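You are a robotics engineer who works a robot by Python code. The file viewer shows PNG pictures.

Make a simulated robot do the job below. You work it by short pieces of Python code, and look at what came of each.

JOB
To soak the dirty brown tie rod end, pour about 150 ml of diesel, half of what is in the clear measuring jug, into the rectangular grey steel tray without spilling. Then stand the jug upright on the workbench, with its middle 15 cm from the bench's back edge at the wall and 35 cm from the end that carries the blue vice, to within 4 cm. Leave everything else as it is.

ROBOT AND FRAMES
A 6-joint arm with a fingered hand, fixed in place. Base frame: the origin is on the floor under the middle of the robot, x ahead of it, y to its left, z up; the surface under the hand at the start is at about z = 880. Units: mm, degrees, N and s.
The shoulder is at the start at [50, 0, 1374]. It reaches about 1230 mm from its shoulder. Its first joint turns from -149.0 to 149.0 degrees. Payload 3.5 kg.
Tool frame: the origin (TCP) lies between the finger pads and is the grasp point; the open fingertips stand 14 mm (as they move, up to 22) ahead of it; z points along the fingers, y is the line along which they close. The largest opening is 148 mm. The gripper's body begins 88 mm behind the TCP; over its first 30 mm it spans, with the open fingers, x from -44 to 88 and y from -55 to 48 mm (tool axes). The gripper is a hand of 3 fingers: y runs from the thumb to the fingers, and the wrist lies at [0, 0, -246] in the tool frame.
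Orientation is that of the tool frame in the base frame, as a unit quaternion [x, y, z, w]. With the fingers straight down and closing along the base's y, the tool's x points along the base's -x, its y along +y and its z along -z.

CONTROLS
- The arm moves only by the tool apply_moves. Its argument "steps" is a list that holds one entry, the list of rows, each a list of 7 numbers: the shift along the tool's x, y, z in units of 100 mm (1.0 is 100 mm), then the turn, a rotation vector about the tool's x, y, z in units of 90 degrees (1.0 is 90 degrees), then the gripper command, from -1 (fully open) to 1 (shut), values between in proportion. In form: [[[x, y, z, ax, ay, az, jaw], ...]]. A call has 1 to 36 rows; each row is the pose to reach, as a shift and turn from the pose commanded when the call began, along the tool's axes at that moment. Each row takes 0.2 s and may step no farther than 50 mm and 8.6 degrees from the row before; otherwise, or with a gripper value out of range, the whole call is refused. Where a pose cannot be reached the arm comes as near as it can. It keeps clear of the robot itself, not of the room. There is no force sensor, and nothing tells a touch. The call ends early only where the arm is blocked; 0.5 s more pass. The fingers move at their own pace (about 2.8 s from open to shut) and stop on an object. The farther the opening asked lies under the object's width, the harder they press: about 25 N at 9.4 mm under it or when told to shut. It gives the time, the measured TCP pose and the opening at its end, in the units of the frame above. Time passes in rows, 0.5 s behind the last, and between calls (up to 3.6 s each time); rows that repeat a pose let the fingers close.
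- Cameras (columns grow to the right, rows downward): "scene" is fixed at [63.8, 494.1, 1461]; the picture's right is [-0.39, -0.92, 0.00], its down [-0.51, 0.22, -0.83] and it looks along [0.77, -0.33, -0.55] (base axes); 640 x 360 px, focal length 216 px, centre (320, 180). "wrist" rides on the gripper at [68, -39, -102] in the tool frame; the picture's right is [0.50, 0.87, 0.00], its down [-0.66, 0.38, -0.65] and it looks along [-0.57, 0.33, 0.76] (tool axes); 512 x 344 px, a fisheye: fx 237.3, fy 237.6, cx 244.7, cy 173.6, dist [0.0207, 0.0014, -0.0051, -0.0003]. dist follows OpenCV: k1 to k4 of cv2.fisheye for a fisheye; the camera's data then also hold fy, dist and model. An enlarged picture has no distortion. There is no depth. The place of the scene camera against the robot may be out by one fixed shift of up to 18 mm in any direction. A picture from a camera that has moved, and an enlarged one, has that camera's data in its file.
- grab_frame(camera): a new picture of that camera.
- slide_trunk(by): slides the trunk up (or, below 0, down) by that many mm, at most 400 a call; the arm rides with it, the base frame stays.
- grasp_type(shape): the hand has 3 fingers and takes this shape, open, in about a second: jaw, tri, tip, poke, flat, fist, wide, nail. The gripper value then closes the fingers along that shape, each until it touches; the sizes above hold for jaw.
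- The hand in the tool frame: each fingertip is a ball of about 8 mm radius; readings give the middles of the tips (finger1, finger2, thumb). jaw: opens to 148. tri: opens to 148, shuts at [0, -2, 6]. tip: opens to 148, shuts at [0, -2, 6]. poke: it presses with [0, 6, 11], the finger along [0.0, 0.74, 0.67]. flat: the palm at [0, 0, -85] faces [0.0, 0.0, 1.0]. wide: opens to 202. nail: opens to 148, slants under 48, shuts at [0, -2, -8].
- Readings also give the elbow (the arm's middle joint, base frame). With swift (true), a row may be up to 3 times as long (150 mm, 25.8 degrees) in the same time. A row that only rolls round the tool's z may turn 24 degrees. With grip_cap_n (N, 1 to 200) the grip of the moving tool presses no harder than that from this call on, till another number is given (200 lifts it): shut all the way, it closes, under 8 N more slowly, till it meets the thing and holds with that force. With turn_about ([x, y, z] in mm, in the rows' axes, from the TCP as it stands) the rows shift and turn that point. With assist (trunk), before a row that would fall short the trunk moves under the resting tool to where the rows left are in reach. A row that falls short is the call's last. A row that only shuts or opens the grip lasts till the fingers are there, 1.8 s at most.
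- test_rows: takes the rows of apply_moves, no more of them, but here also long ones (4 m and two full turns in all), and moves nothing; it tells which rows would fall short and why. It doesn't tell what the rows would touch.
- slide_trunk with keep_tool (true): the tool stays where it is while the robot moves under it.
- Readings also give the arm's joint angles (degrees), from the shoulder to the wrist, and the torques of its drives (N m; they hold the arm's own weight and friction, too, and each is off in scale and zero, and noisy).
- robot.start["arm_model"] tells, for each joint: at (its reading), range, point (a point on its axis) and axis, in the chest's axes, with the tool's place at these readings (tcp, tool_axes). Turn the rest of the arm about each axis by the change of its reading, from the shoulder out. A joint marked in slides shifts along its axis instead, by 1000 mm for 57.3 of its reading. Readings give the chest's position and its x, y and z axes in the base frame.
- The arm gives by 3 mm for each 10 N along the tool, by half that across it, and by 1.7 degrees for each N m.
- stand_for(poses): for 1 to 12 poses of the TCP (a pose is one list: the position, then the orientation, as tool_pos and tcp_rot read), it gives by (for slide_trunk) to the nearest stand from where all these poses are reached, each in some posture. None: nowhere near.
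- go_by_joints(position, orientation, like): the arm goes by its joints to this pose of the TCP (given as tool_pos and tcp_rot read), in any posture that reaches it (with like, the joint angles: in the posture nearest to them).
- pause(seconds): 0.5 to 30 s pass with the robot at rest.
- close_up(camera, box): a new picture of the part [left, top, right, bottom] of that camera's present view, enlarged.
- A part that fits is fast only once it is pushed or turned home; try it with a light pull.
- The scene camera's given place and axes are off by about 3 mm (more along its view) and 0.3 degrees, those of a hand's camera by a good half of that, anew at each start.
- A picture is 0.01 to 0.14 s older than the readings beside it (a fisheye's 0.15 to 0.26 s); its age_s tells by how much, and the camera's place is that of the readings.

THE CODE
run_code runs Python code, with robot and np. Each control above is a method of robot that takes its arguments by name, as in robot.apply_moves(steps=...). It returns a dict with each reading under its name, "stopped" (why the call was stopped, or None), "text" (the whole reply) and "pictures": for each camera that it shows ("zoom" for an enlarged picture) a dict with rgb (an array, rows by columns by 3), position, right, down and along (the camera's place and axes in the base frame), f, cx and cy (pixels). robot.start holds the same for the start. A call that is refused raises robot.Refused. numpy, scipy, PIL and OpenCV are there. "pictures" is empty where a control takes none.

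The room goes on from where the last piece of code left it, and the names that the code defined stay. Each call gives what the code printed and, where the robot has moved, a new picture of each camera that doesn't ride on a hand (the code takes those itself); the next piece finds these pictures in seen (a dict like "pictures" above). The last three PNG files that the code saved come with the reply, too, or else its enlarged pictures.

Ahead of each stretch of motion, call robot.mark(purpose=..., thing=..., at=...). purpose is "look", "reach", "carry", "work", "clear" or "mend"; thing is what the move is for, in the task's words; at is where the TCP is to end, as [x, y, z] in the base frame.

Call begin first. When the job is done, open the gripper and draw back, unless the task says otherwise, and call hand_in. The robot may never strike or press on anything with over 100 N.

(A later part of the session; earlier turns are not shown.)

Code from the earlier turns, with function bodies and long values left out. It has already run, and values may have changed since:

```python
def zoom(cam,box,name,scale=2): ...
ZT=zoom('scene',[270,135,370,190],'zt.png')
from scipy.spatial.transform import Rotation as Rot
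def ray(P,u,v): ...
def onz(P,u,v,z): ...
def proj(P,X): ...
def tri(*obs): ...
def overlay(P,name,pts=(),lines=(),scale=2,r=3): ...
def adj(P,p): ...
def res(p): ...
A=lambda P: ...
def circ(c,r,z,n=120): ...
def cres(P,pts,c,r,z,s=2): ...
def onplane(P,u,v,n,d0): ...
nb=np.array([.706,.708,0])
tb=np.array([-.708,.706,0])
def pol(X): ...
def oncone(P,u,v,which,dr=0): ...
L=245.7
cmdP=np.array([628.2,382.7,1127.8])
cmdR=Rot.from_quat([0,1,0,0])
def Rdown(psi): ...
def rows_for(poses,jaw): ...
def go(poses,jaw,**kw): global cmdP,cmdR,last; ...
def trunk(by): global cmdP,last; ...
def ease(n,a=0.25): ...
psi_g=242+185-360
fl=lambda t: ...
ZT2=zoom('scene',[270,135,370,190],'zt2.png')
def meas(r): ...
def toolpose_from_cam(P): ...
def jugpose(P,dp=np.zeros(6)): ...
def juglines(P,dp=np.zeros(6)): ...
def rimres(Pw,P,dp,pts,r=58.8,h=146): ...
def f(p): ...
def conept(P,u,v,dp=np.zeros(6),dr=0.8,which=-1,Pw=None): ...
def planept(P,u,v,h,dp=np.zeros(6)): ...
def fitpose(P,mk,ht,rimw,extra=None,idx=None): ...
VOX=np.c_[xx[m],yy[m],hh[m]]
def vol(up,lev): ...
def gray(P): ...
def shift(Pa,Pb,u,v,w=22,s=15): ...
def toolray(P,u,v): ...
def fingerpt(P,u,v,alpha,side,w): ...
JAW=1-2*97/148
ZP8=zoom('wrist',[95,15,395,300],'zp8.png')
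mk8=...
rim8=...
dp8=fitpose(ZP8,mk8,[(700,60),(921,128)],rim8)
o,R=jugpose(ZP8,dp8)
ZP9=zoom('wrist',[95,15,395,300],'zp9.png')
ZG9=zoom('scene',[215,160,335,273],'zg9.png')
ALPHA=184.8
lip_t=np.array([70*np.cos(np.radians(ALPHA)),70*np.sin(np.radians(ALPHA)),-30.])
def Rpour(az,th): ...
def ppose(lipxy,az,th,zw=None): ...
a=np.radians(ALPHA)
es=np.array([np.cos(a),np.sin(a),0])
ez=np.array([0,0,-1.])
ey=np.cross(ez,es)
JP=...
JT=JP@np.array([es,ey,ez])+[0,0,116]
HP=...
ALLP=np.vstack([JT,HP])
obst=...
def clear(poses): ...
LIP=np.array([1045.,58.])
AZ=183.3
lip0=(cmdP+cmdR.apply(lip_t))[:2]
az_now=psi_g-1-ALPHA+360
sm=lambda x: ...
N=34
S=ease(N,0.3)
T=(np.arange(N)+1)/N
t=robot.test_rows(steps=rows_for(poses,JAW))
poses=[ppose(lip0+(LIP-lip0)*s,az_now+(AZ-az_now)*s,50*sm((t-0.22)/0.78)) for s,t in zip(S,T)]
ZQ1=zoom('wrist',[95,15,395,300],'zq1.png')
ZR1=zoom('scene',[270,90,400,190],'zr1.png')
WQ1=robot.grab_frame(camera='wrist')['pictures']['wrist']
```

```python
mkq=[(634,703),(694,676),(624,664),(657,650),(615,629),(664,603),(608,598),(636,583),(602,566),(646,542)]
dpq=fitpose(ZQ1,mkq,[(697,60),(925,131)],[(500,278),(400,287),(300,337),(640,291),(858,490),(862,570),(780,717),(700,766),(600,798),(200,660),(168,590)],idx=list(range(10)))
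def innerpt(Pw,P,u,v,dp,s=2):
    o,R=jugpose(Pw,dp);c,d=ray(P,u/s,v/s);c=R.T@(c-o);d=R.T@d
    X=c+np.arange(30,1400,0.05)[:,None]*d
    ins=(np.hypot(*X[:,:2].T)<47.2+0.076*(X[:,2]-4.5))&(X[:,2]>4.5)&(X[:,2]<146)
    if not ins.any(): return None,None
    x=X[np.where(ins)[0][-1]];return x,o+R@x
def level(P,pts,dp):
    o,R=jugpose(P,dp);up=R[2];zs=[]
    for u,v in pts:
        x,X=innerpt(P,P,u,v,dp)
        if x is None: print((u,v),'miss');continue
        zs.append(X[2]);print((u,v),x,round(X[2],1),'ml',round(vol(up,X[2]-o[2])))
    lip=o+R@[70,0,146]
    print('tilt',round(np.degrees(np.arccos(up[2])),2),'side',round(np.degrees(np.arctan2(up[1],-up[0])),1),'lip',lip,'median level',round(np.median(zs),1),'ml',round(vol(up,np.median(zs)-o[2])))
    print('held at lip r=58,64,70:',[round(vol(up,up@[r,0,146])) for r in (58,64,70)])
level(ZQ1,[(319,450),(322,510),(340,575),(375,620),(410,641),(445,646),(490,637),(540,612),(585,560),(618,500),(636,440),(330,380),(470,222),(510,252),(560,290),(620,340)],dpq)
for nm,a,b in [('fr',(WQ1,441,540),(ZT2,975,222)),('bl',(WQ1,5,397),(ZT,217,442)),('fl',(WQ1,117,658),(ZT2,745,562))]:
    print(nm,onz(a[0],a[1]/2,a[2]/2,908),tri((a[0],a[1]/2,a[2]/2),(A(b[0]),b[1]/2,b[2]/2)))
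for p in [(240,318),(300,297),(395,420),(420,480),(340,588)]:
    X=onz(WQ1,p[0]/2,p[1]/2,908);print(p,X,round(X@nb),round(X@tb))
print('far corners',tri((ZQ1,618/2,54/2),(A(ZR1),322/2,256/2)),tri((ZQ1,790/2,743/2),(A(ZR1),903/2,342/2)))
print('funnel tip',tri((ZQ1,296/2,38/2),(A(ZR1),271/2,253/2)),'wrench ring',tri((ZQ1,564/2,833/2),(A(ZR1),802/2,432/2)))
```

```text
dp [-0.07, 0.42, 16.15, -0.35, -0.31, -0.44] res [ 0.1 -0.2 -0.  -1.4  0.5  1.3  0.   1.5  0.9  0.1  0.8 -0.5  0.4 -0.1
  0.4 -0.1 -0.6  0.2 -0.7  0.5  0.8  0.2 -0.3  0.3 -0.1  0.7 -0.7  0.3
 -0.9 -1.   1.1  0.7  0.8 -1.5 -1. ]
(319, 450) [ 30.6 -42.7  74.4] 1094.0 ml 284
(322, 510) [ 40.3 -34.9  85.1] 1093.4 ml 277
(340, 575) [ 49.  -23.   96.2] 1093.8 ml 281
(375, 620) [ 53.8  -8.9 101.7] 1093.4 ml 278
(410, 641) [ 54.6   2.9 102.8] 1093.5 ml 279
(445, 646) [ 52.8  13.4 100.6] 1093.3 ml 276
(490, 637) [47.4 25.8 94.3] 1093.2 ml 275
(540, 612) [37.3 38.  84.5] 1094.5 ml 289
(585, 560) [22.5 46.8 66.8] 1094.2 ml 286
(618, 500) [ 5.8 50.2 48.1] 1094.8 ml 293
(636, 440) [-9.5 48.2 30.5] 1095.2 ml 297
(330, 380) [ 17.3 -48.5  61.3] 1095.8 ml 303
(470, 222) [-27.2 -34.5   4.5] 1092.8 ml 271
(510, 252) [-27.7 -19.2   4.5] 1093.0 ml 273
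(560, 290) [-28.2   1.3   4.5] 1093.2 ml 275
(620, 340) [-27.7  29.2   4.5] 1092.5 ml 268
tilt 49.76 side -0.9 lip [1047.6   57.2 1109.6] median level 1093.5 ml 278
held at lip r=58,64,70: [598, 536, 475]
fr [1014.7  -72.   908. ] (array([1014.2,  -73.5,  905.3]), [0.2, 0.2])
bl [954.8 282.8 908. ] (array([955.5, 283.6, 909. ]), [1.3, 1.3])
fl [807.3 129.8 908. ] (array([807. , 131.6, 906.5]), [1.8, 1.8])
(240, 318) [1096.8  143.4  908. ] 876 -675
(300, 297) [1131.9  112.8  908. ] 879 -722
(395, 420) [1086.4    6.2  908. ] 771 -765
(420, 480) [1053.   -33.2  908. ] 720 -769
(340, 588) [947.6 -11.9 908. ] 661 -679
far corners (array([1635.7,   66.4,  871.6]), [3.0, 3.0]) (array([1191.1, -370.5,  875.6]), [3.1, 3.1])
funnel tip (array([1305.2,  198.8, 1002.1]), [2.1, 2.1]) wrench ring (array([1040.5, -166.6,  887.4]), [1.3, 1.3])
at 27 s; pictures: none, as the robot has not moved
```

```python
LIP2=np.array([1023.,61.])
poses=[ppose(LIP+(LIP2-LIP)*s,AZ,50+4.5*s) for s in ease(7,0.5)]
pl,Rl=poses[-1];zlow=(Rl.apply(ALLP)+pl)[:,2].min();drop=round(zlow-918);print('drop',drop)
print(clear([(pl-[0,0,drop],Rl)]))
robot.mark(purpose='carry',thing='clear measuring jug to the steel tray',at=[float(v) for v in pl-[0,0,drop]])
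go(poses,JAW)
trunk(-drop)
ZQ2=zoom('wrist',[95,15,395,300],'zq2.png')
ZR2=zoom('scene',[275,115,365,185],'zr2.png')
```

```text
drop 131
({'stud': 68, 'spray': 309, 'funnel': 71, 'bottle': 125, 'grease': 461, 'rod': 398}, 'zmin', 918, 'wrist to cabinet', 375)
time: 29.3
tool_pos: [1088.6, 62.9, 1156.9]
tcp_rot: [0.887, 0.065, 0.457, 0.006]
opening: 107.8
shape: jaw
fingertips: [[54.1, 31.3, 5.8], [-53.5, 28.8, 6.1], [-0.2, -62.2, 6.3]]
joint angles: [-3.5, 0.0, 10.9, 12.1, -0.3, -35.6, 85.4]
joint torques: [-0.18, 0.02, 0.25, 0.3, 0.01, 1.76, 0.03]
elbow: [788.6, 46.6, 1299.1]
joints allow a turn about the tool's z of: [80.0, -250.0]
trunk travel left (down, up): [-815.0, 155.0]
chest position: [0.7, 1.1, 1301.1]
chest axes: [[1.0, 0.0, -0.0004], [0.0, 1.0, -0.0001], [0.0004, 0.0001, 1.0]]
time: 31.4
tool_pos: [1088.4, 63.2, 1025.9]
tcp_rot: [0.886, 0.062, 0.459, 0.006]
opening: 107.7
shape: jaw
fingertips: [[54.1, 31.3, 5.8], [-53.5, 28.8, 6.1], [-0.2, -62.2, 6.3]]
joint angles: [-3.5, 0.0, 10.9, 12.1, -0.1, -35.4, 85.3]
joint torques: [-0.18, 0.0, 0.15, 0.33, 0.04, 1.7, 0.03]
elbow: [788.4, 42.3, 1167.4]
trunk travel left (down, up): [-684.0, 286.0]
chest position: [-0.1, 0.1, 1168.7]
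chest axes: [[1.0, 0.0, -0.0004], [0.0, 1.0, -0.0001], [0.0004, 0.0001, 1.0]]
zq2.png {'position': array([1039.2,  105.1, 1139.6]), 'right': array([ 0.4, -0.8,  0.5]), 'down': array([-0.9, -0.5, -0.1]), 'along': array([ 0.3, -0.4, -0.9]), 'f': 292.0, 'cx': 255.1, 'cy': 291.1, 'age_s': 0.175, 'rgb': (512, 512, 3)}
zr2.png {'position': array([  63.8,  494.1, 1461. ]), 'right': array([-0.4, -0.9,  0. ]), 'down': array([-0.5,  0.2, -0.8]), 'along': array([ 0.8, -0.3, -0.6]), 'f': 1112.0, 'cx': 320.0, 'cy': 334.3, 'age_s': 0.03, 'rgb': (360, 640, 3)}
at 32 s; pictures: scene, zq2.png, zr2.png
```

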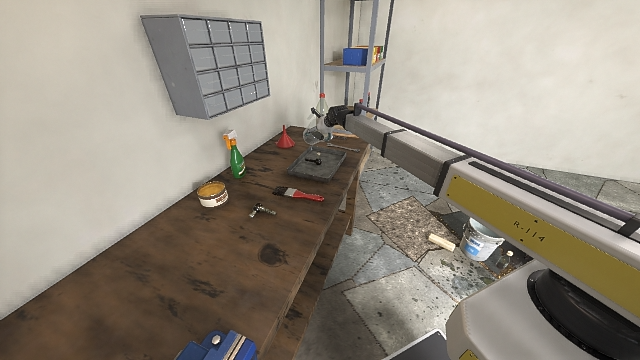

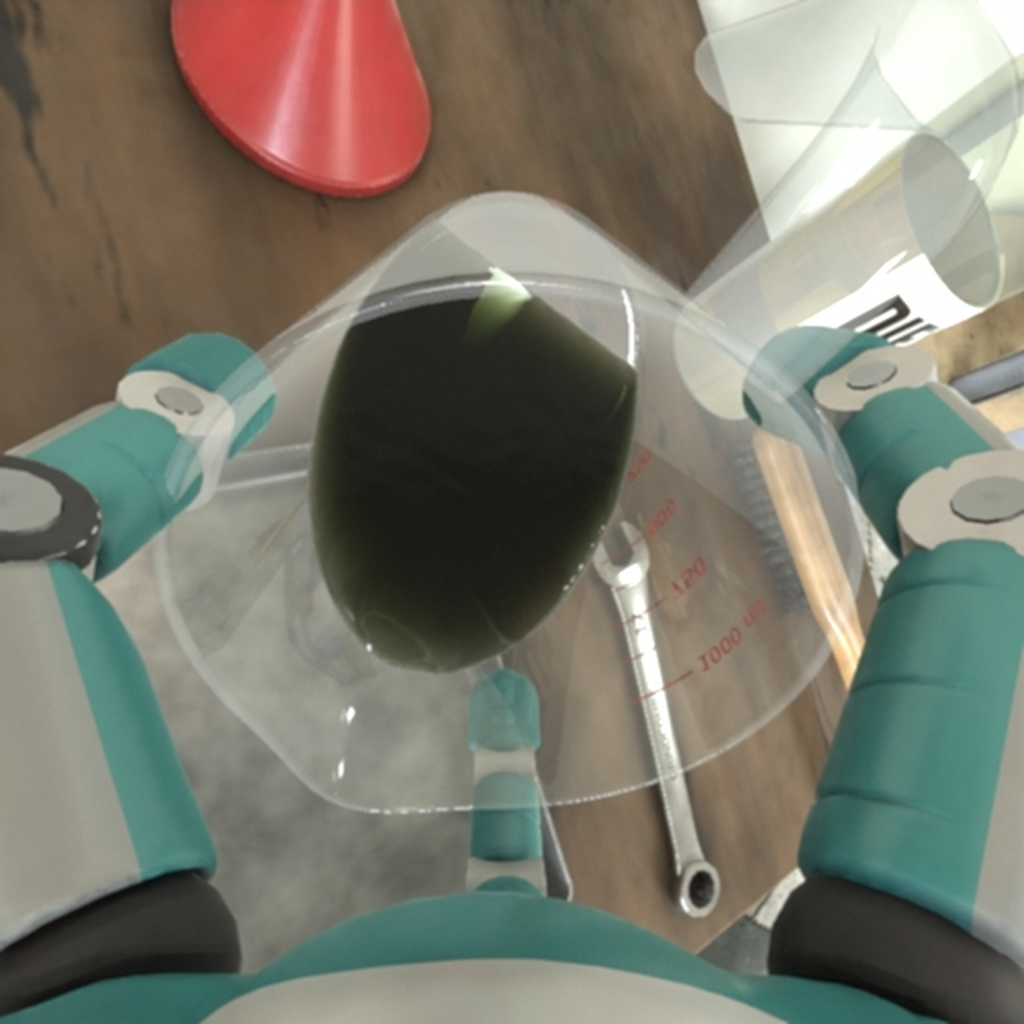

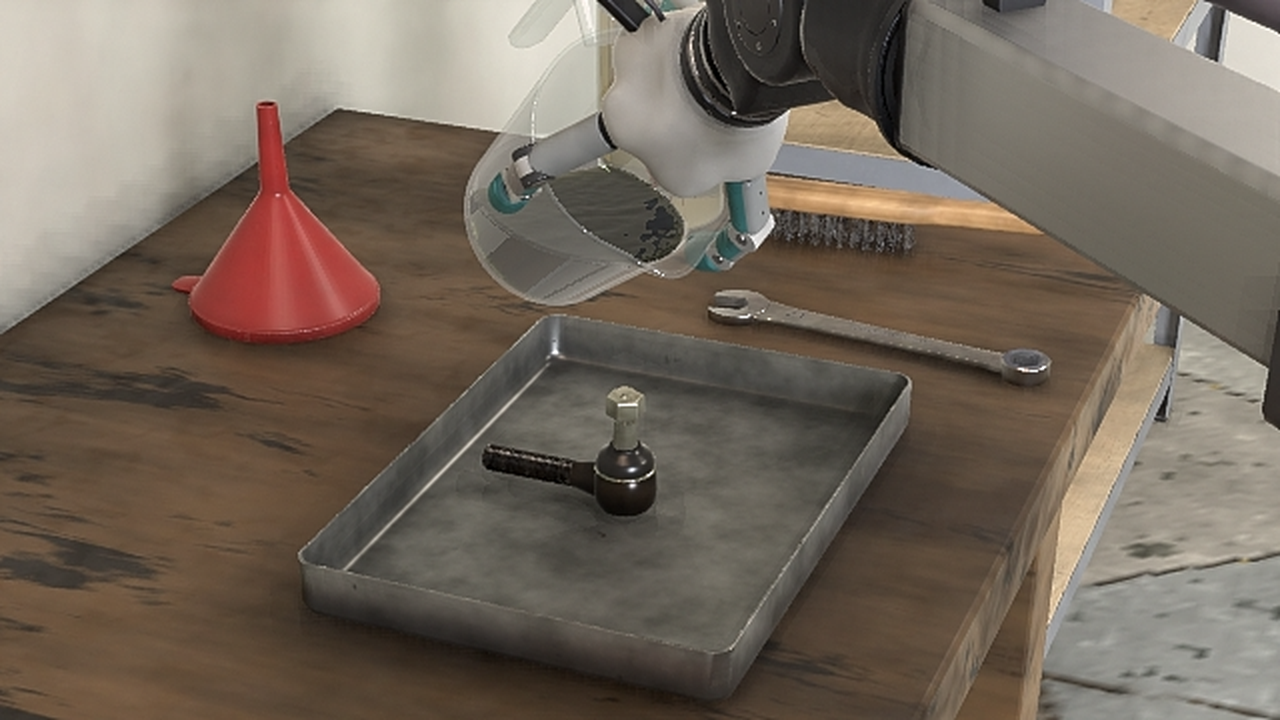

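```python
mkq=[(634,701),(693,674),(624,662),(657,648),(615,627),(664,601),(608,596),(636,581)]
dpq2=fitpose(ZQ2,mkq,[(695,59),(924,130)],[(500,275),(400,285),(300,333),(640,288),(858,490),(863,570),(780,715),(700,765),(600,798),(200,675),(158,580)],idx=list(range(8)))
level(ZQ2,[(310,460),(311,520),(326,585),(360,640),(400,667),(435,673),(480,663),(530,630),(580,575),(612,510),(632,440),(325,390),(440,224),(490,264),(540,300),(600,347),(630,370)],dpq2)
def outline(P,dp,z):
    o,R=jugpose(P,dp);up=R[2];lev=z-o[2];pts=[]
    for a in np.radians(np.arange(0,360,3)):
        e=np.array([np.cos(a),np.sin(a),0]);k=up@e
        h=(lev-k*(47.2-0.076*4.5))/(up[2]+0.076*k)
        if 4.5<=h<=146: pts.append(e*(47.2+0.076*(h-4.5))+[0,0,h])
    for y in np.arange(-47,47,3.):
        x=(lev-up[2]*4.5-up[1]*y)/up[0]
        if np.hypot(x,y)<47.2: pts.append(np.array([x,y,4.5]))
    return np.array(pts)@R.T+o
def levelfor(P,dp,ml):
    o,R=jugpose(P,dp);h=np.sort(VOX@R[2]);return o[2]+h[int(ml*1000)]
z300=levelfor(ZQ2,dpq2,300);print(z300)
overlay(ZQ2,'zq2.png',lines=[outline(ZQ2,dpq2,z300)])
overlay(A(ZR2),'zr2.png',lines=[outline(ZQ2,dpq2,z300)]+juglines(ZQ2,dpq2))
```

```text
dp [-0.22, 0.17, 16.44, -0.8, -0.51, -0.45] res [-0.1  0.3  0.2 -1.   0.1  1.9 -0.4  1.9  0.4  0.6  0.3 -0.1 -0.3  0.4
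 -0.3  0.4 -0.  -0.4 -0.1 -0.4  0.1  0.8 -0.3  0.5 -1.1 -0.8  0.9  0.8
  1.1  0.4  0.1]
(310, 460) [ 30.9 -42.9  79.6] 983.0 ml 293
(311, 520) [ 40. -36.  91.] 982.1 ml 283
(326, 585) [ 48.4 -25.4 102.2] 981.7 ml 278
(360, 640) [ 54.  -11.2 110.2] 981.4 ml 275
(400, 667) [ 55.4   1.9 112.4] 981.3 ml 274
(435, 673) [ 53.9  12.  110.7] 981.3 ml 274
(480, 663) [ 49.2  24.  104.4] 981.2 ml 273
(530, 630) [39.9 36.2 91.7] 981.2 ml 272
(580, 575) [24.6 46.3 73.2] 982.6 ml 288
(612, 510) [ 8.5 50.1 51.8] 983.1 ml 294
(632, 440) [-8.8 48.4 30.1] 984.4 ml 310
(325, 390) [ 19.7 -47.7  62.4] 982.2 ml 283
(440, 224) [-21.6 -40.7   4.5] 981.8 ml 279
(490, 264) [-21.3 -21.4   4.5] 981.1 ml 272
(540, 300) [-22.   -1.2   4.5] 981.3 ml 273
(600, 347) [-22.   26.2   4.5] 980.7 ml 267
(630, 370) [-22.1  40.9   4.5] 980.5 ml 264
tilt 54.29 side -1.4 lip [1024.4   60.5  989.1] median level 981.4 ml 275
held at lip r=58,64,70: [502, 433, 368]
983.6131139390552
at 32 s; pictures: zq2.png, zr2.png
```

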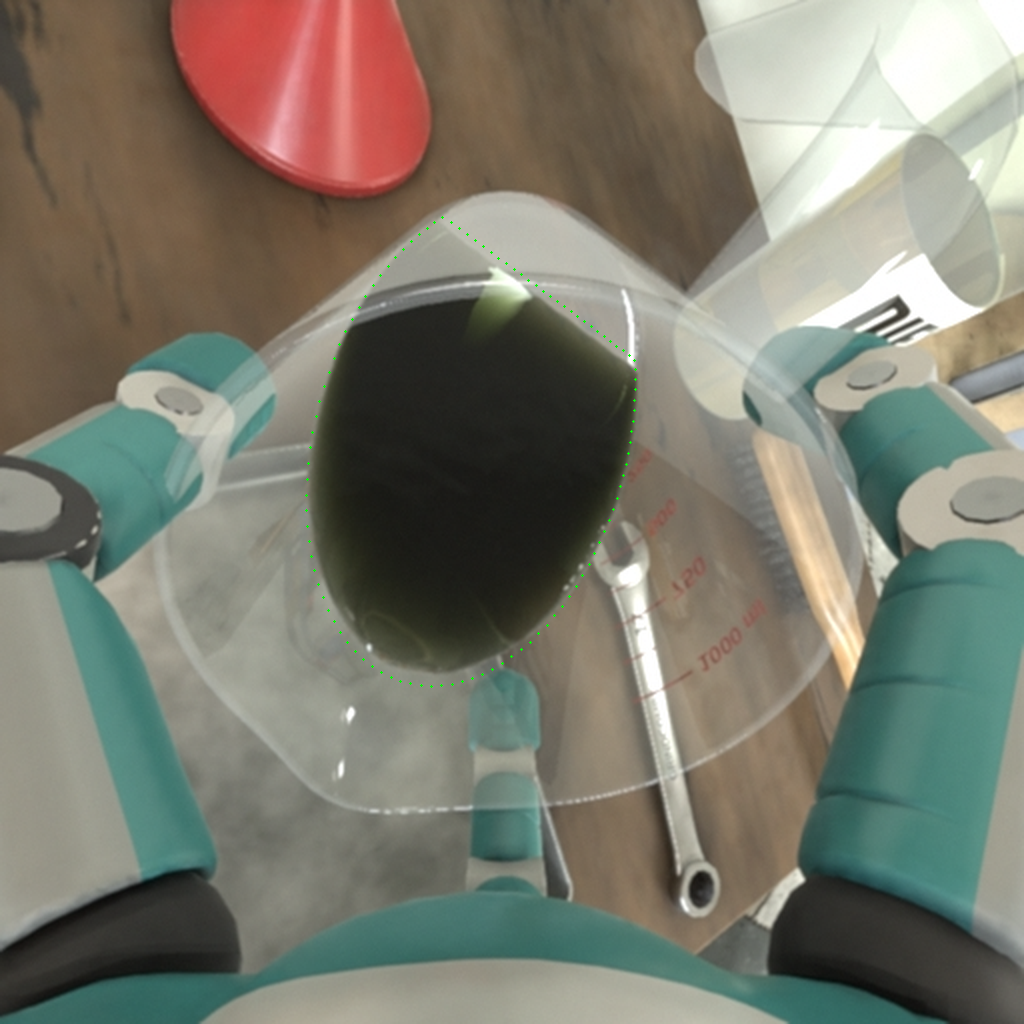

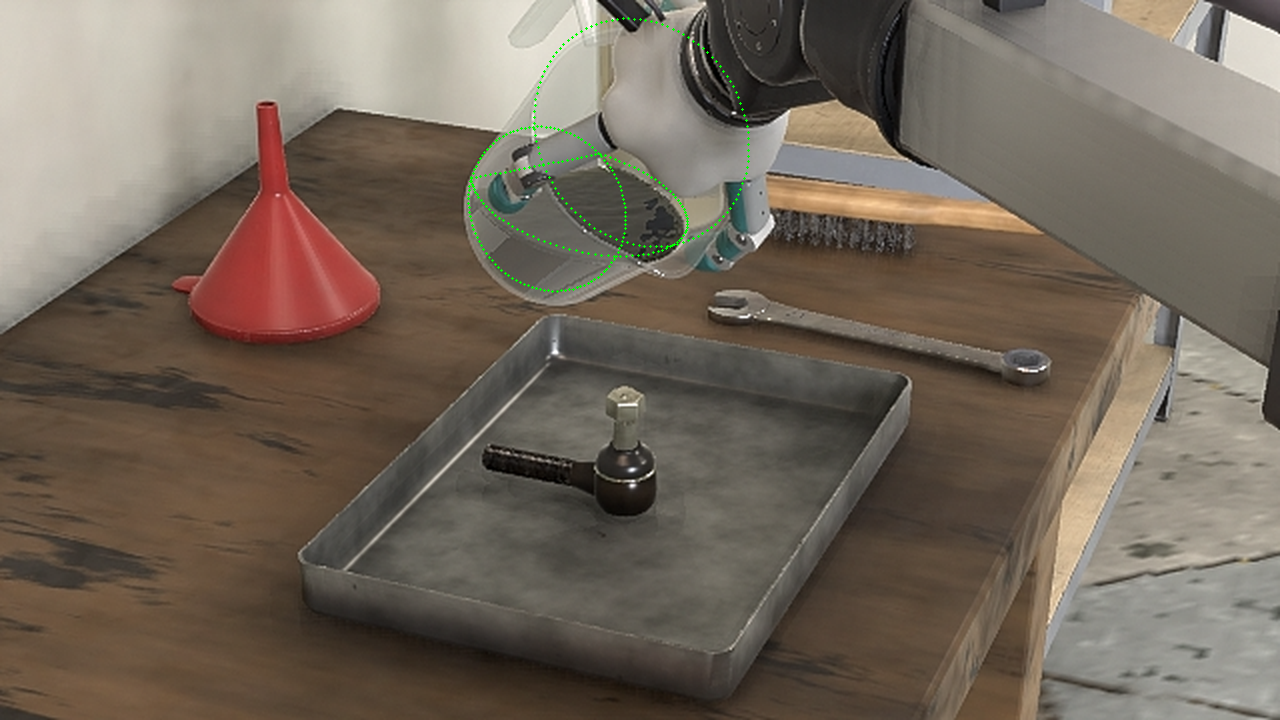

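```python
TH=54.5
def tilt_to(th,n,a=0.3):
    global TH
    poses=[ppose(LIP2,AZ,TH+(th-TH)*s) for s in ease(n,a)]
    print(clear(poses))
    robot.mark(purpose='work',thing='pour diesel into the steel tray',at=[float(v) for v in poses[-1][0]])
    go(poses,JAW);TH=th
tilt_to(62,14)
ZQ3=zoom('wrist',[95,15,395,300],'zq3.png')
ZR3=zoom('scene',[275,115,365,185],'zr3.png')
```

```text
({'stud': 68, 'spray': 309, 'funnel': 71, 'bottle': 125, 'grease': 461, 'rod': 398}, 'zmin', 919, 'wrist to cabinet', 375)
time: 35.9
tool_pos: [1082.2, 62.9, 1052.2]
tcp_rot: [0.855, 0.061, 0.515, 0.006]
opening: 107.8
shape: jaw
fingertips: [[54.1, 31.3, 5.8], [-53.5, 28.8, 6.1], [-0.2, -62.2, 6.3]]
joint angles: [-3.5, 0.0, 10.2, 11.4, 0.0, -27.9, 85.3]
joint torques: [-0.62, 0.0, -0.46, -0.45, -0.07, 1.97, 0.08]
elbow: [768.1, 42.8, 1168.9]
joints allow a turn about the tool's z of: [80.0, -260.0]
trunk travel left (down, up): [-684.0, 286.0]
chest position: [-0.1, 0.1, 1168.3]
chest axes: [[1.0, 0.0, -0.0005], [0.0, 1.0, -0.0001], [0.0005, 0.0001, 1.0]]
zq3.png {'position': array([1019.7,  103.3, 1159.2]), 'right': array([ 0.3, -0.8,  0.5]), 'down': array([-0.8, -0.5, -0.2]), 'along': array([ 0.4, -0.3, -0.8]), 'f': 292.0, 'cx': 255.1, 'cy': 291.1, 'age_s': 0.191, 'rgb': (512, 512, 3)}
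zr3.png {'position': array([  63.8,  494.1, 1461. ]), 'right': array([-0.4, -0.9,  0. ]), 'down': array([-0.5,  0.2, -0.8]), 'along': array([ 0.8, -0.3, -0.6]), 'f': 1112.0, 'cx': 320.0, 'cy': 334.3, 'age_s': 0.054, 'rgb': (360, 640, 3)}
at 37 s; pictures: scene, zq3.png, zr3.png
```

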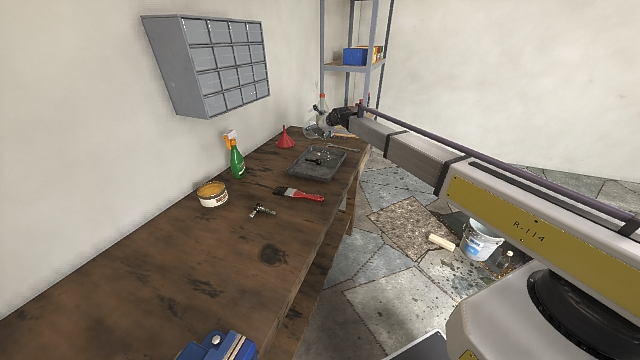

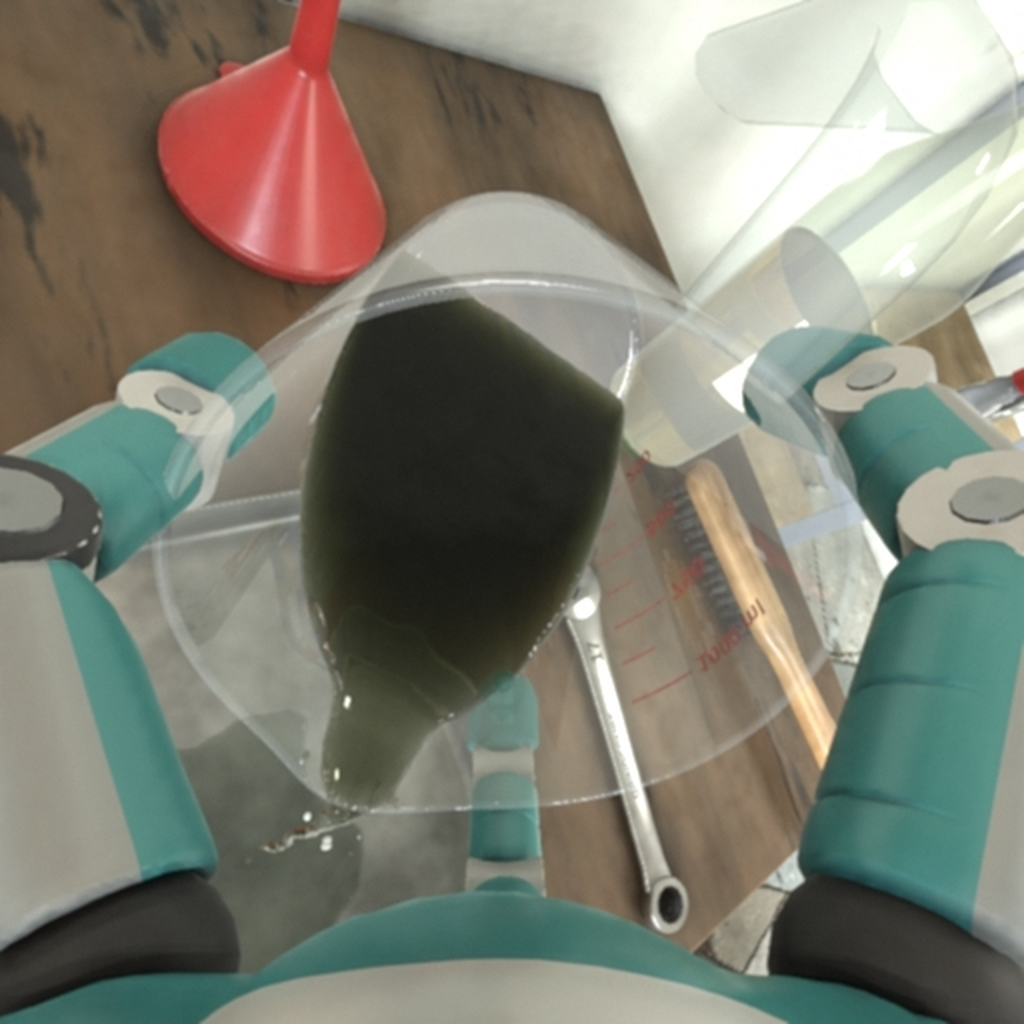

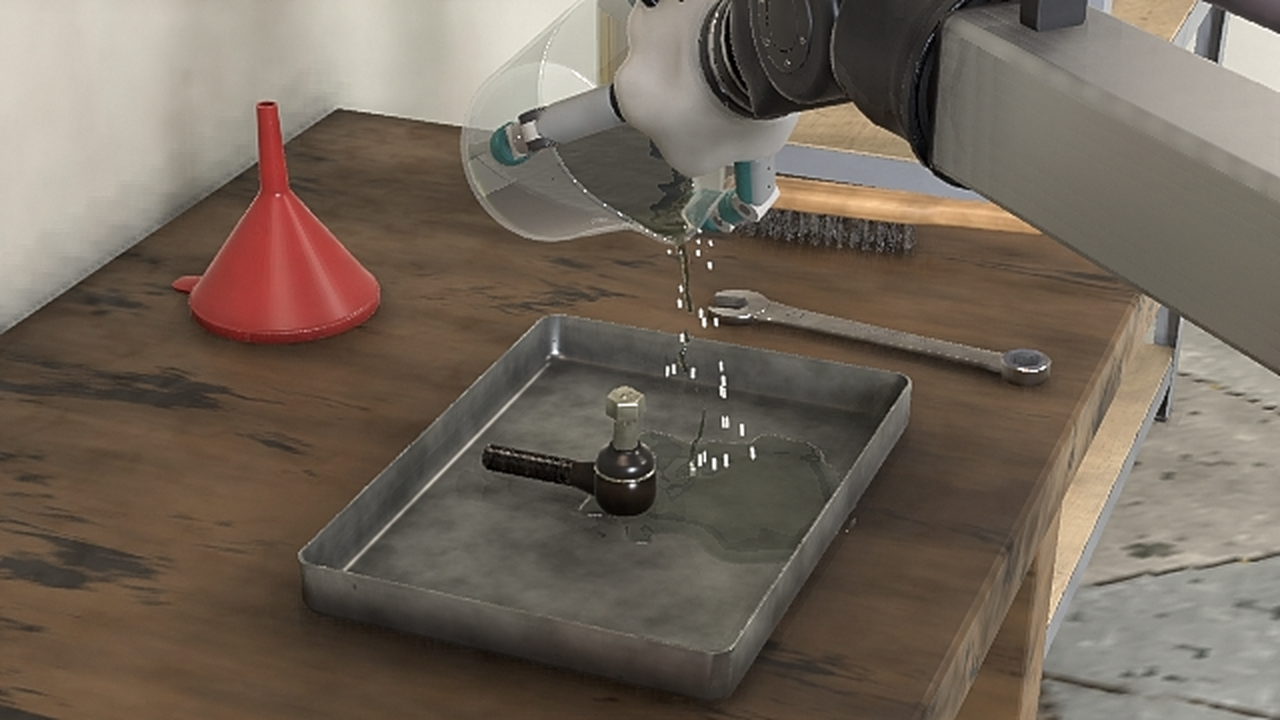

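```python
ZQ4=zoom('wrist',[95,15,395,300],'zq4.png')
ZR4=zoom('scene',[300,135,364,178],'zr4.png')
level(ZQ3,[(304,480),(303,540),(313,600),(610,490),(590,560),(560,615),(520,668),(470,707),(420,257),(470,297),(520,333),(570,370),(615,400)],dpq2)
ZQ5=zoom('wrist',[80,215,260,344],'zq5.png')
```

```text
zq4.png {'position': array([1019.3,  103.7, 1159.3]), 'right': array([ 0.3, -0.8,  0.5]), 'down': array([-0.8, -0.5, -0.2]), 'along': array([ 0.4, -0.3, -0.8]), 'f': 292.0, 'cx': 255.1, 'cy': 291.1, 'age_s': 0.187, 'rgb': (512, 512, 3)}
zr4.png {'position': array([  63.8,  494.1, 1461. ]), 'right': array([-0.4, -0.9,  0. ]), 'down': array([-0.5,  0.2, -0.8]), 'along': array([ 0.8, -0.3, -0.6]), 'f': 1810.3, 'cx': 219.5, 'cy': 376.7, 'age_s': 0.027, 'rgb': (360, 640, 3)}
(304, 480) [ 32.9 -42.1  86.2] 1012.9 ml 268
(303, 540) [ 40.9 -35.8  98.6] 1011.6 ml 252
(313, 600) [ 47.9 -27.3 109.6] 1010.4 ml 239
(610, 490) [ 6.7 49.6 41.7] 1012.9 ml 268
(590, 560) [20.5 47.8 68.5] 1013.5 ml 275
(560, 615) [32.4 42.6 87.6] 1012.2 ml 260
(520, 668) [ 43.   34.1 105.9] 1011.7 ml 254
(470, 707) [ 51.2  22.5 119.7] 1011.3 ml 249
(420, 257) [ -9.8 -41.3   4.5] 1011.8 ml 255
(470, 297) [ -9.  -21.3   4.5] 1010.7 ml 242
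(520, 333) [-9.2 -0.3  4.5] 1010.4 ml 239
(570, 370) [-9.2 22.6  4.5] 1009.9 ml 234
(615, 400) [-10.2  44.2   4.5] 1010.3 ml 238
tilt 61.73 side -1.3 lip [1024.4   60.1 1007.7] median level 1011.6 ml 252
held at lip r=58,64,70: [336, 268, 209]
zq5.png {'position': array([1019.3,  103.7, 1159.3]), 'right': array([ 0.3, -0.8,  0.5]), 'down': array([-0.8, -0.5, -0.2]), 'along': array([ 0.4, -0.3, -0.8]), 'f': 457.8, 'cx': 476.5, 'cy': -30.7, 'age_s': 0.179, 'rgb': (512, 512, 3)}
at 42 s; pictures: zq4.png, zr4.png, zq5.png
```

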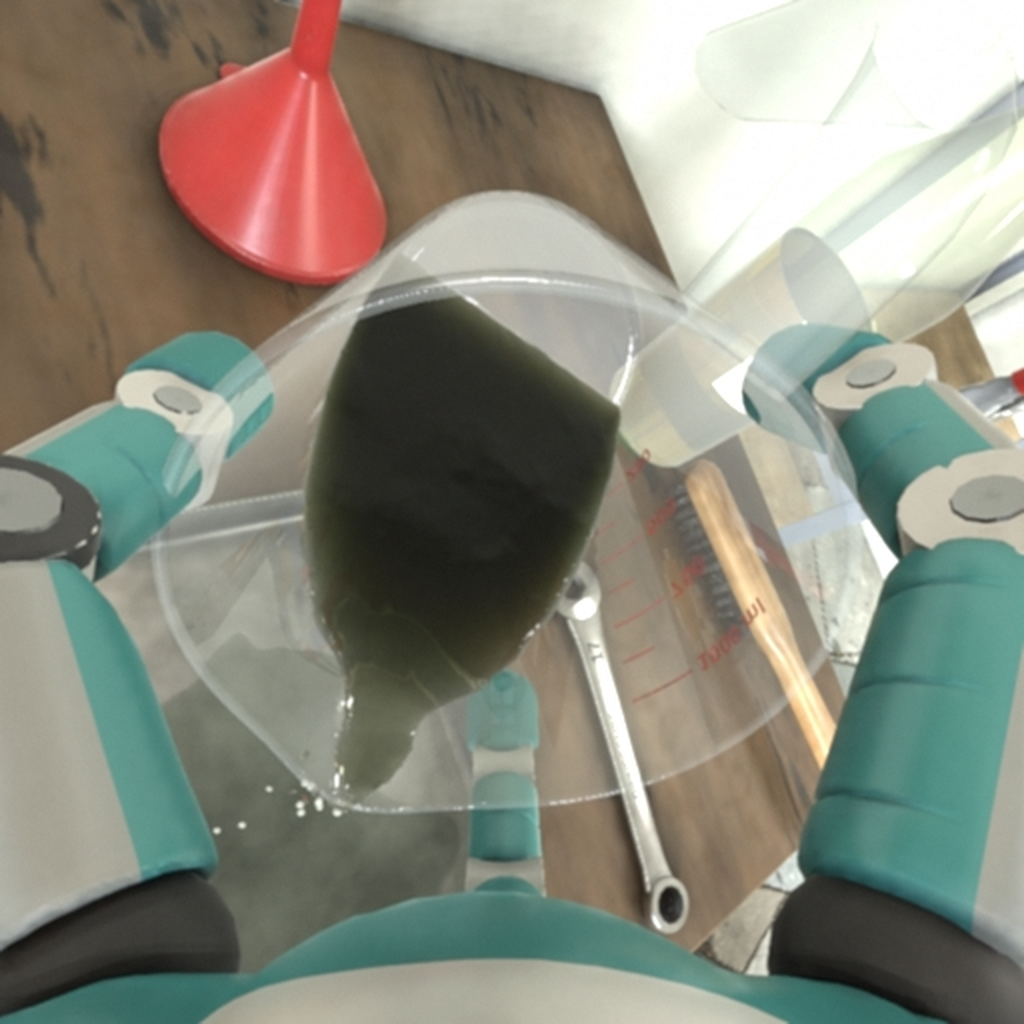

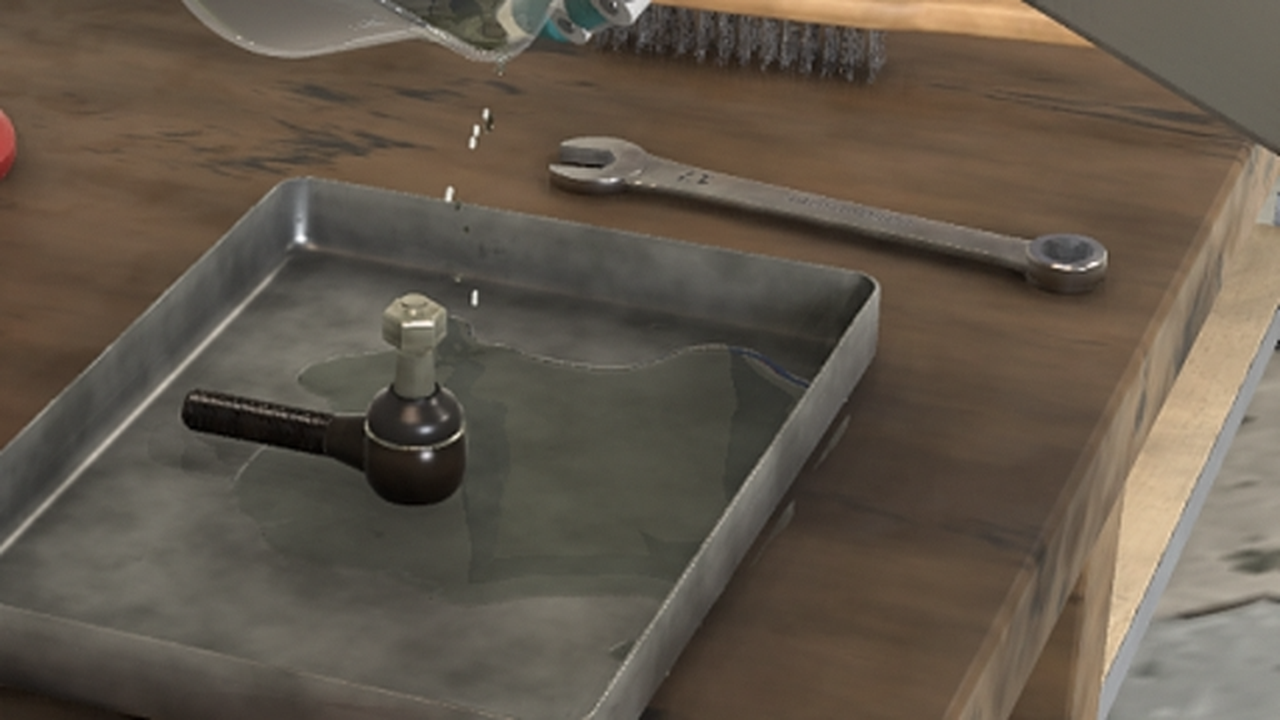

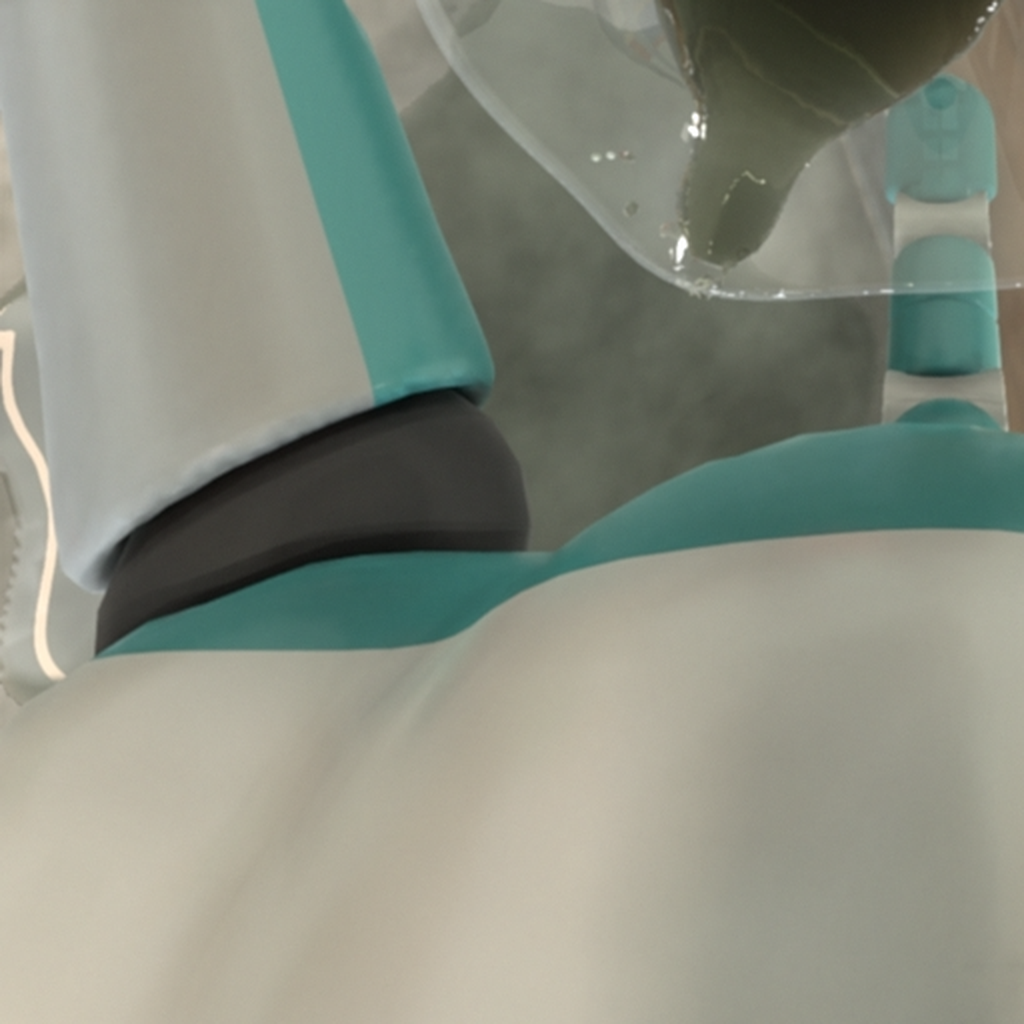

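```python
level(ZQ4,[(308,480),(309,540),(318,600),(607,490),(585,560),(555,612),(515,660),(465,694),(415,262),(460,296),(520,341),(570,377),(612,405)],dpq2)
zlow=(cmdR.apply(ALLP)+cmdP)[:,2].min();drop=round(zlow-919);print(drop)
robot.mark(purpose='work',thing='pour diesel into the steel tray',at=[float(v) for v in cmdP-[0,0,drop]])
trunk(-drop)
tilt_to(66,12)
ZQ6=zoom('wrist',[95,15,395,300],'zq6.png')
ZR6=zoom('scene',[275,115,365,185],'zr6.png')
```

```text
(308, 480) [ 33.8 -41.1  84.1] 1011.2 ml 246
(309, 540) [ 41.9 -34.3  96.4] 1009.7 ml 229
(318, 600) [ 48.5 -26.  108.3] 1009.4 ml 225
(607, 490) [ 7.8 49.3 40.6] 1011.7 ml 251
(585, 560) [22.  47.1 67.5] 1011.9 ml 254
(555, 612) [33.4 41.6 85.9] 1010.7 ml 240
(515, 660) [ 43.7  32.9 102.9] 1009.9 ml 231
(465, 694) [ 51.6  20.9 115.7] 1009.3 ml 224
(415, 262) [ -7.6 -41.9   4.5] 1010.1 ml 233
(460, 296) [ -7.3 -24.2   4.5] 1009.5 ml 226
(520, 341) [-7.   1.3  4.5] 1008.7 ml 218
(570, 377) [-7.2 24.3  4.5] 1008.3 ml 214
(612, 405) [-8.  44.6  4.5] 1008.6 ml 217
tilt 61.77 side -1.3 lip [1024.1   60.5 1007.8] median level 1009.7 ml 229
held at lip r=58,64,70: [335, 268, 208]
36
time: 43.0
tool_pos: [1083.6, 62.6, 1018.2]
tcp_rot: [0.856, 0.06, 0.514, 0.007]
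opening: 107.8
shape: jaw
fingertips: [[54.3, 29.1, 5.9], [-53.7, 27.7, 5.9], [-0.2, -62.2, 6.3]]
joint angles: [-3.5, 0.0, 10.2, 11.4, 0.0, -28.2, 85.3]
joint torques: [0.15, 0.01, 0.16, 0.26, 0.04, 1.75, 0.03]
elbow: [766.6, 42.9, 1138.7]
trunk travel left (down, up): [-648.0, 322.0]
chest position: [0.3, -0.2, 1134.5]
chest axes: [[1.0, 0.0, -0.0004], [0.0, 1.0, -0.0001], [0.0004, 0.0001, 1.0]]
({'stud': 60, 'spray': 309, 'funnel': 72, 'bottle': 130, 'grease': 456, 'rod': 388}, 'zmin', 919, 'wrist to cabinet', 392)
time: 45.9
tool_pos: [1078.8, 62.6, 1032.5]
tcp_rot: [0.837, 0.061, 0.543, 0.005]
opening: 107.8
shape: jaw
fingertips: [[54.3, 29.1, 5.9], [-53.7, 27.7, 5.9], [-0.2, -62.2, 6.3]]
joint angles: [-3.5, 0.0, 9.9, 11.1, -0.1, -24.1, 85.4]
joint torques: [0.02, -0.03, 0.04, 0.28, 0.03, 1.85, 0.04]
elbow: [753.8, 42.1, 1130.6]
joints allow a turn about the tool's z of: [80.0, -260.0]
trunk travel left (down, up): [-648.0, 322.0]
chest position: [-0.0, -0.5, 1132.6]
chest axes: [[1.0, 0.0, -0.0004], [0.0, 1.0, -0.0001], [0.0004, 0.0001, 1.0]]
zq6.png {'position': array([1008.5,  102.9, 1134. ]), 'right': array([ 0.3, -0.8,  0.5]), 'down': array([-0.8, -0.5, -0.3]), 'along': array([ 0.5, -0.3, -0.8]), 'f': 292.0, 'cx': 255.1, 'cy': 291.1, 'age_s': 0.164, 'rgb': (512, 512, 3)}
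zr6.png {'position': array([  63.8,  494.1, 1461. ]), 'right': array([-0.4, -0.9,  0. ]), 'down': array([-0.5,  0.2, -0.8]), 'along': array([ 0.8, -0.3, -0.6]), 'f': 1112.0, 'cx': 320.0, 'cy': 334.3, 'age_s': 0.026, 'rgb': (360, 640, 3)}
at 47 s; pictures: scene, zq6.png, zr6.png
```

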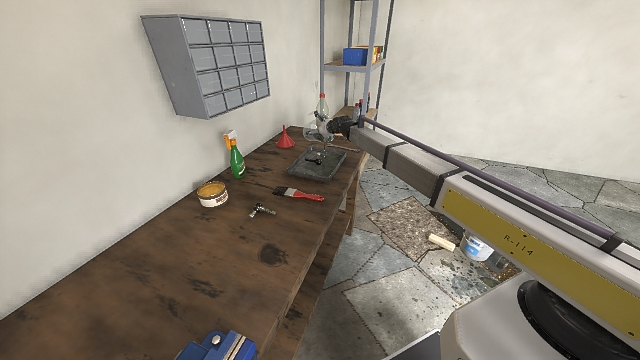

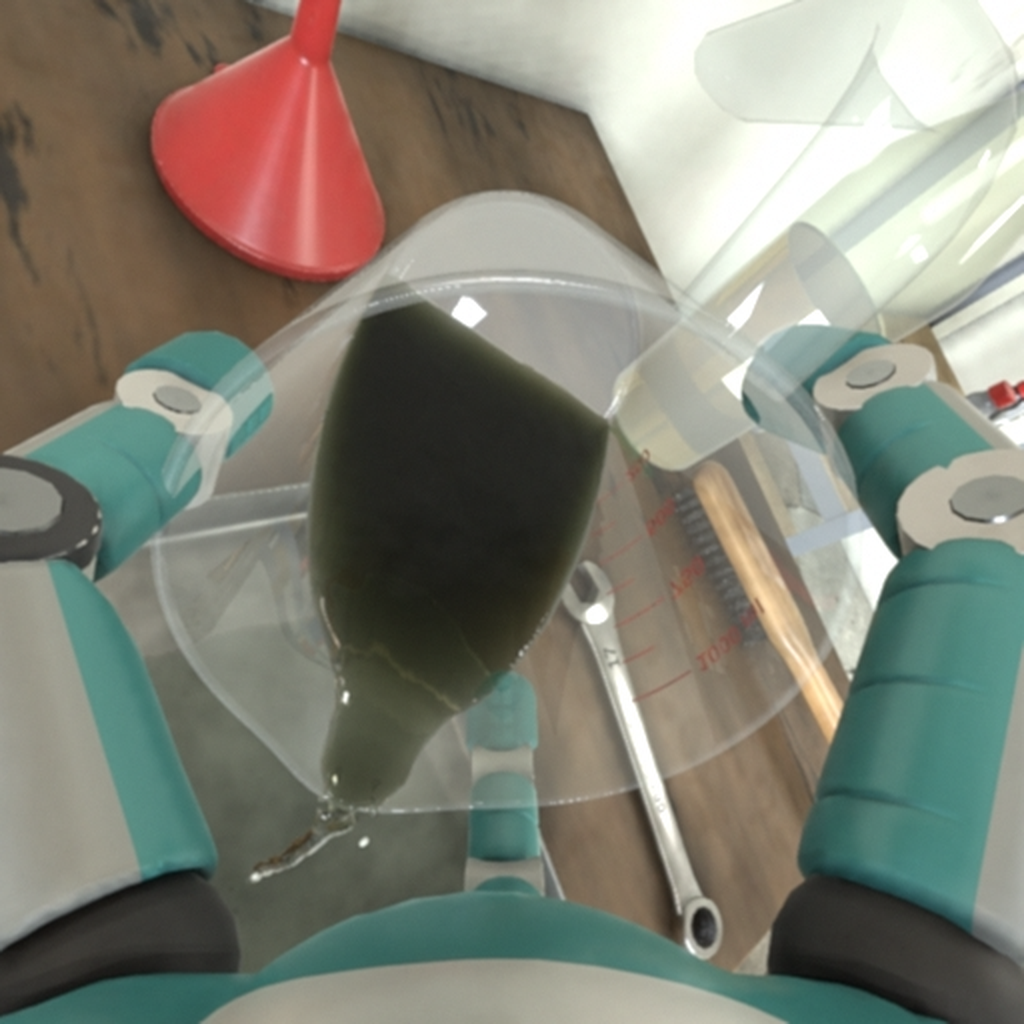

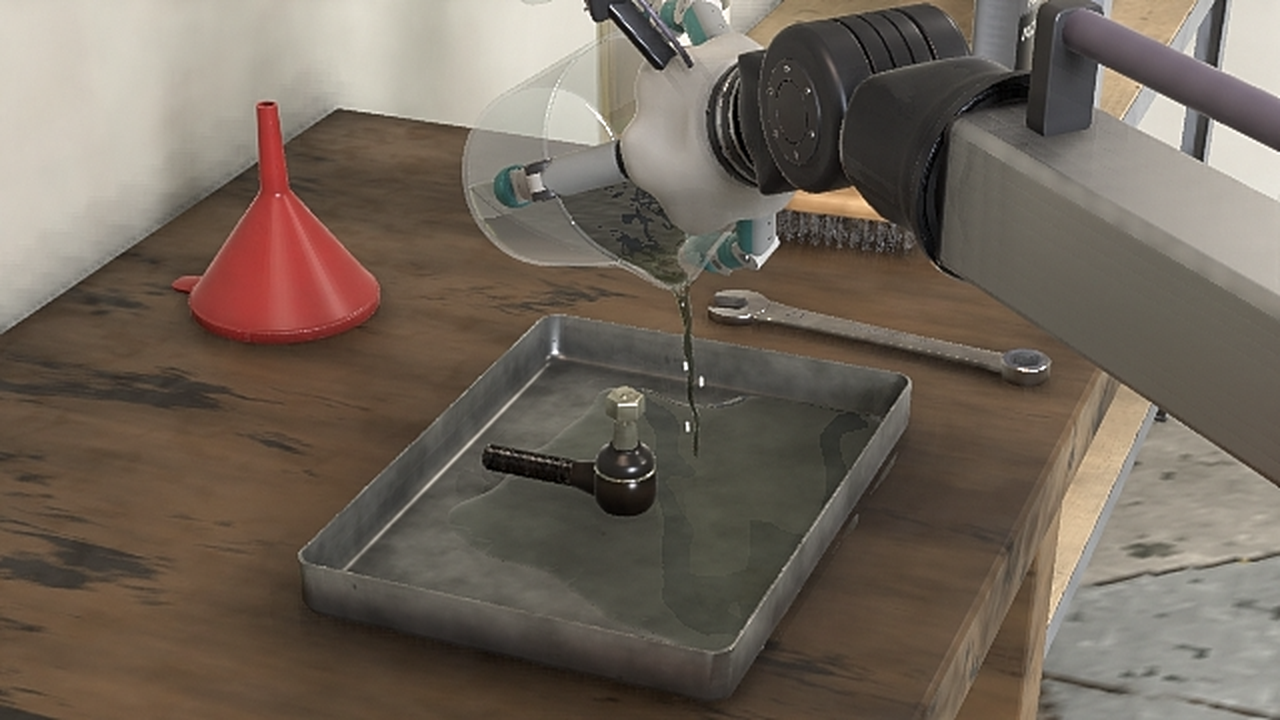

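```python
ZQ7=zoom('wrist',[95,15,395,300],'zq7.png')
level(ZQ6,[(311,480),(310,540),(319,600),(600,490),(582,560),(553,615),(515,668),(465,707),(405,284),(460,323),(520,364),(570,397),(603,420)],dpq2)
overlay(ZQ7,'zq7.png',lines=[outline(ZQ7,dpq2,levelfor(ZQ7,dpq2,137))])
```

```text
zq7.png {'position': array([1008.4,  102.8, 1134.1]), 'right': array([ 0.3, -0.8,  0.5]), 'down': array([-0.8, -0.5, -0.3]), 'along': array([ 0.5, -0.3, -0.8]), 'f': 292.0, 'cx': 255.1, 'cy': 291.1, 'age_s': 0.193, 'rgb': (512, 512, 3)}
(311, 480) [ 34.5 -40.4  82.5] 989.8 ml 210
(310, 540) [ 42.1 -34.1  96. ] 988.3 ml 194
(319, 600) [ 48.6 -25.8 108.1] 987.2 ml 182
(600, 490) [10.3 48.7 37.9] 991.6 ml 231
(582, 560) [22.9 46.6 66.9] 992.2 ml 238
(553, 615) [34.1 41.2 87. ] 990.4 ml 218
(515, 668) [ 43.9  32.9 105.8] 989.5 ml 207
(465, 707) [ 51.8  21.2 119.9] 988.4 ml 195
(405, 284) [  0.2 -41.3   4.5] 988.7 ml 198
(460, 323) [  0.1 -19.5   4.5] 988.3 ml 194
(520, 364) [-0.4  6.2  4.5] 988.3 ml 194
(570, 397) [-1.1 29.3  4.5] 988.6 ml 197
(603, 420) [-1.3 45.9  4.5] 988.4 ml 195
tilt 65.53 side -1.2 lip [1023.3   60.1  983. ] median level 988.6 ml 197
held at lip r=58,64,70: [259, 195, 141]
at 50 s; pictures: zq7.png
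```

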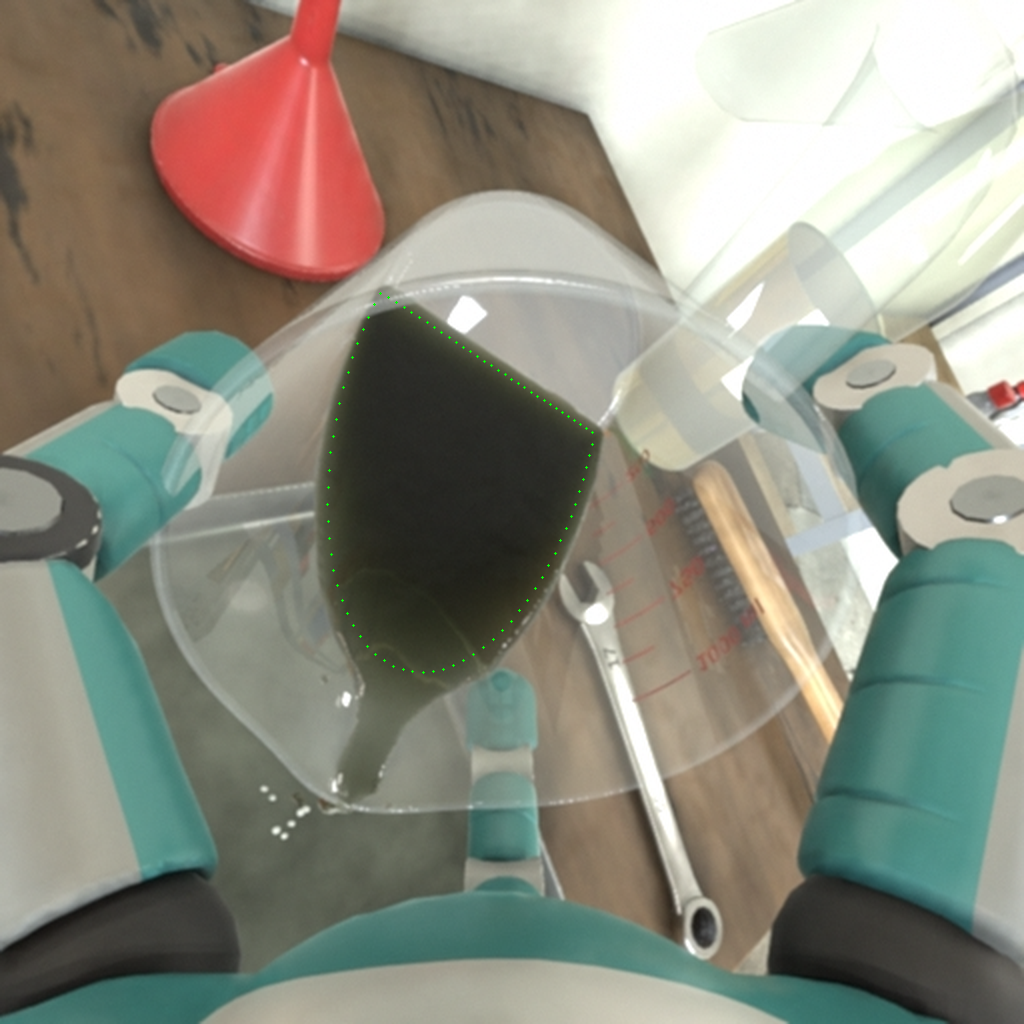

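```python
level(ZQ7,[(317,480),(318,540),(328,600),(594,490),(571,560),(541,612),(505,660),(460,690),(400,294),(460,338),(520,378),(570,410),(598,430)],dpq2)
ZQ8=zoom('wrist',[150,90,310,290],'zq8.png')
overlay(ZQ8,'zq8.png',lines=[outline(ZQ8,dpq2,levelfor(ZQ8,dpq2,137))])
```

```text
(317, 480) [ 35.8 -38.9  79.3] 987.4 ml 183
(318, 540) [ 43.4 -32.   93. ] 986.0 ml 168
(328, 600) [ 49.6 -23.4 105.7] 985.4 ml 163
(594, 490) [12.4 48.  35.8] 988.9 ml 199
(571, 560) [26.1 44.7 65. ] 988.6 ml 196
(541, 612) [36.7 38.6 84.9] 987.3 ml 182
(505, 660) [ 45.4  30.4 102.9] 987.0 ml 179
(460, 690) [ 52.1  19.4 114.6] 986.1 ml 169
(400, 294) [  3.9 -41.2   4.5] 985.5 ml 164
(460, 338) [  4.5 -16.8   4.5] 984.5 ml 154
(520, 378) [3.9 9.3 4.5] 984.5 ml 154
(570, 410) [ 2.9 32.6  4.5] 985.0 ml 158
(598, 430) [ 3.  47.1  4.5] 984.6 ml 155
tilt 65.55 side -1.2 lip [1023.2   60.   983.1] median level 986.0 ml 168
held at lip r=58,64,70: [259, 195, 141]
zq8.png {'position': array([1008.4,  102.8, 1134.1]), 'right': array([ 0.3, -0.8,  0.5]), 'down': array([-0.8, -0.5, -0.3]), 'along': array([ 0.5, -0.3, -0.8]), 'f': 540.2, 'cx': 296.8, 'cy': 208.6, 'age_s': 0.17, 'rgb': (512, 512, 3)}
at 54 s; pictures: zq8.png
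```

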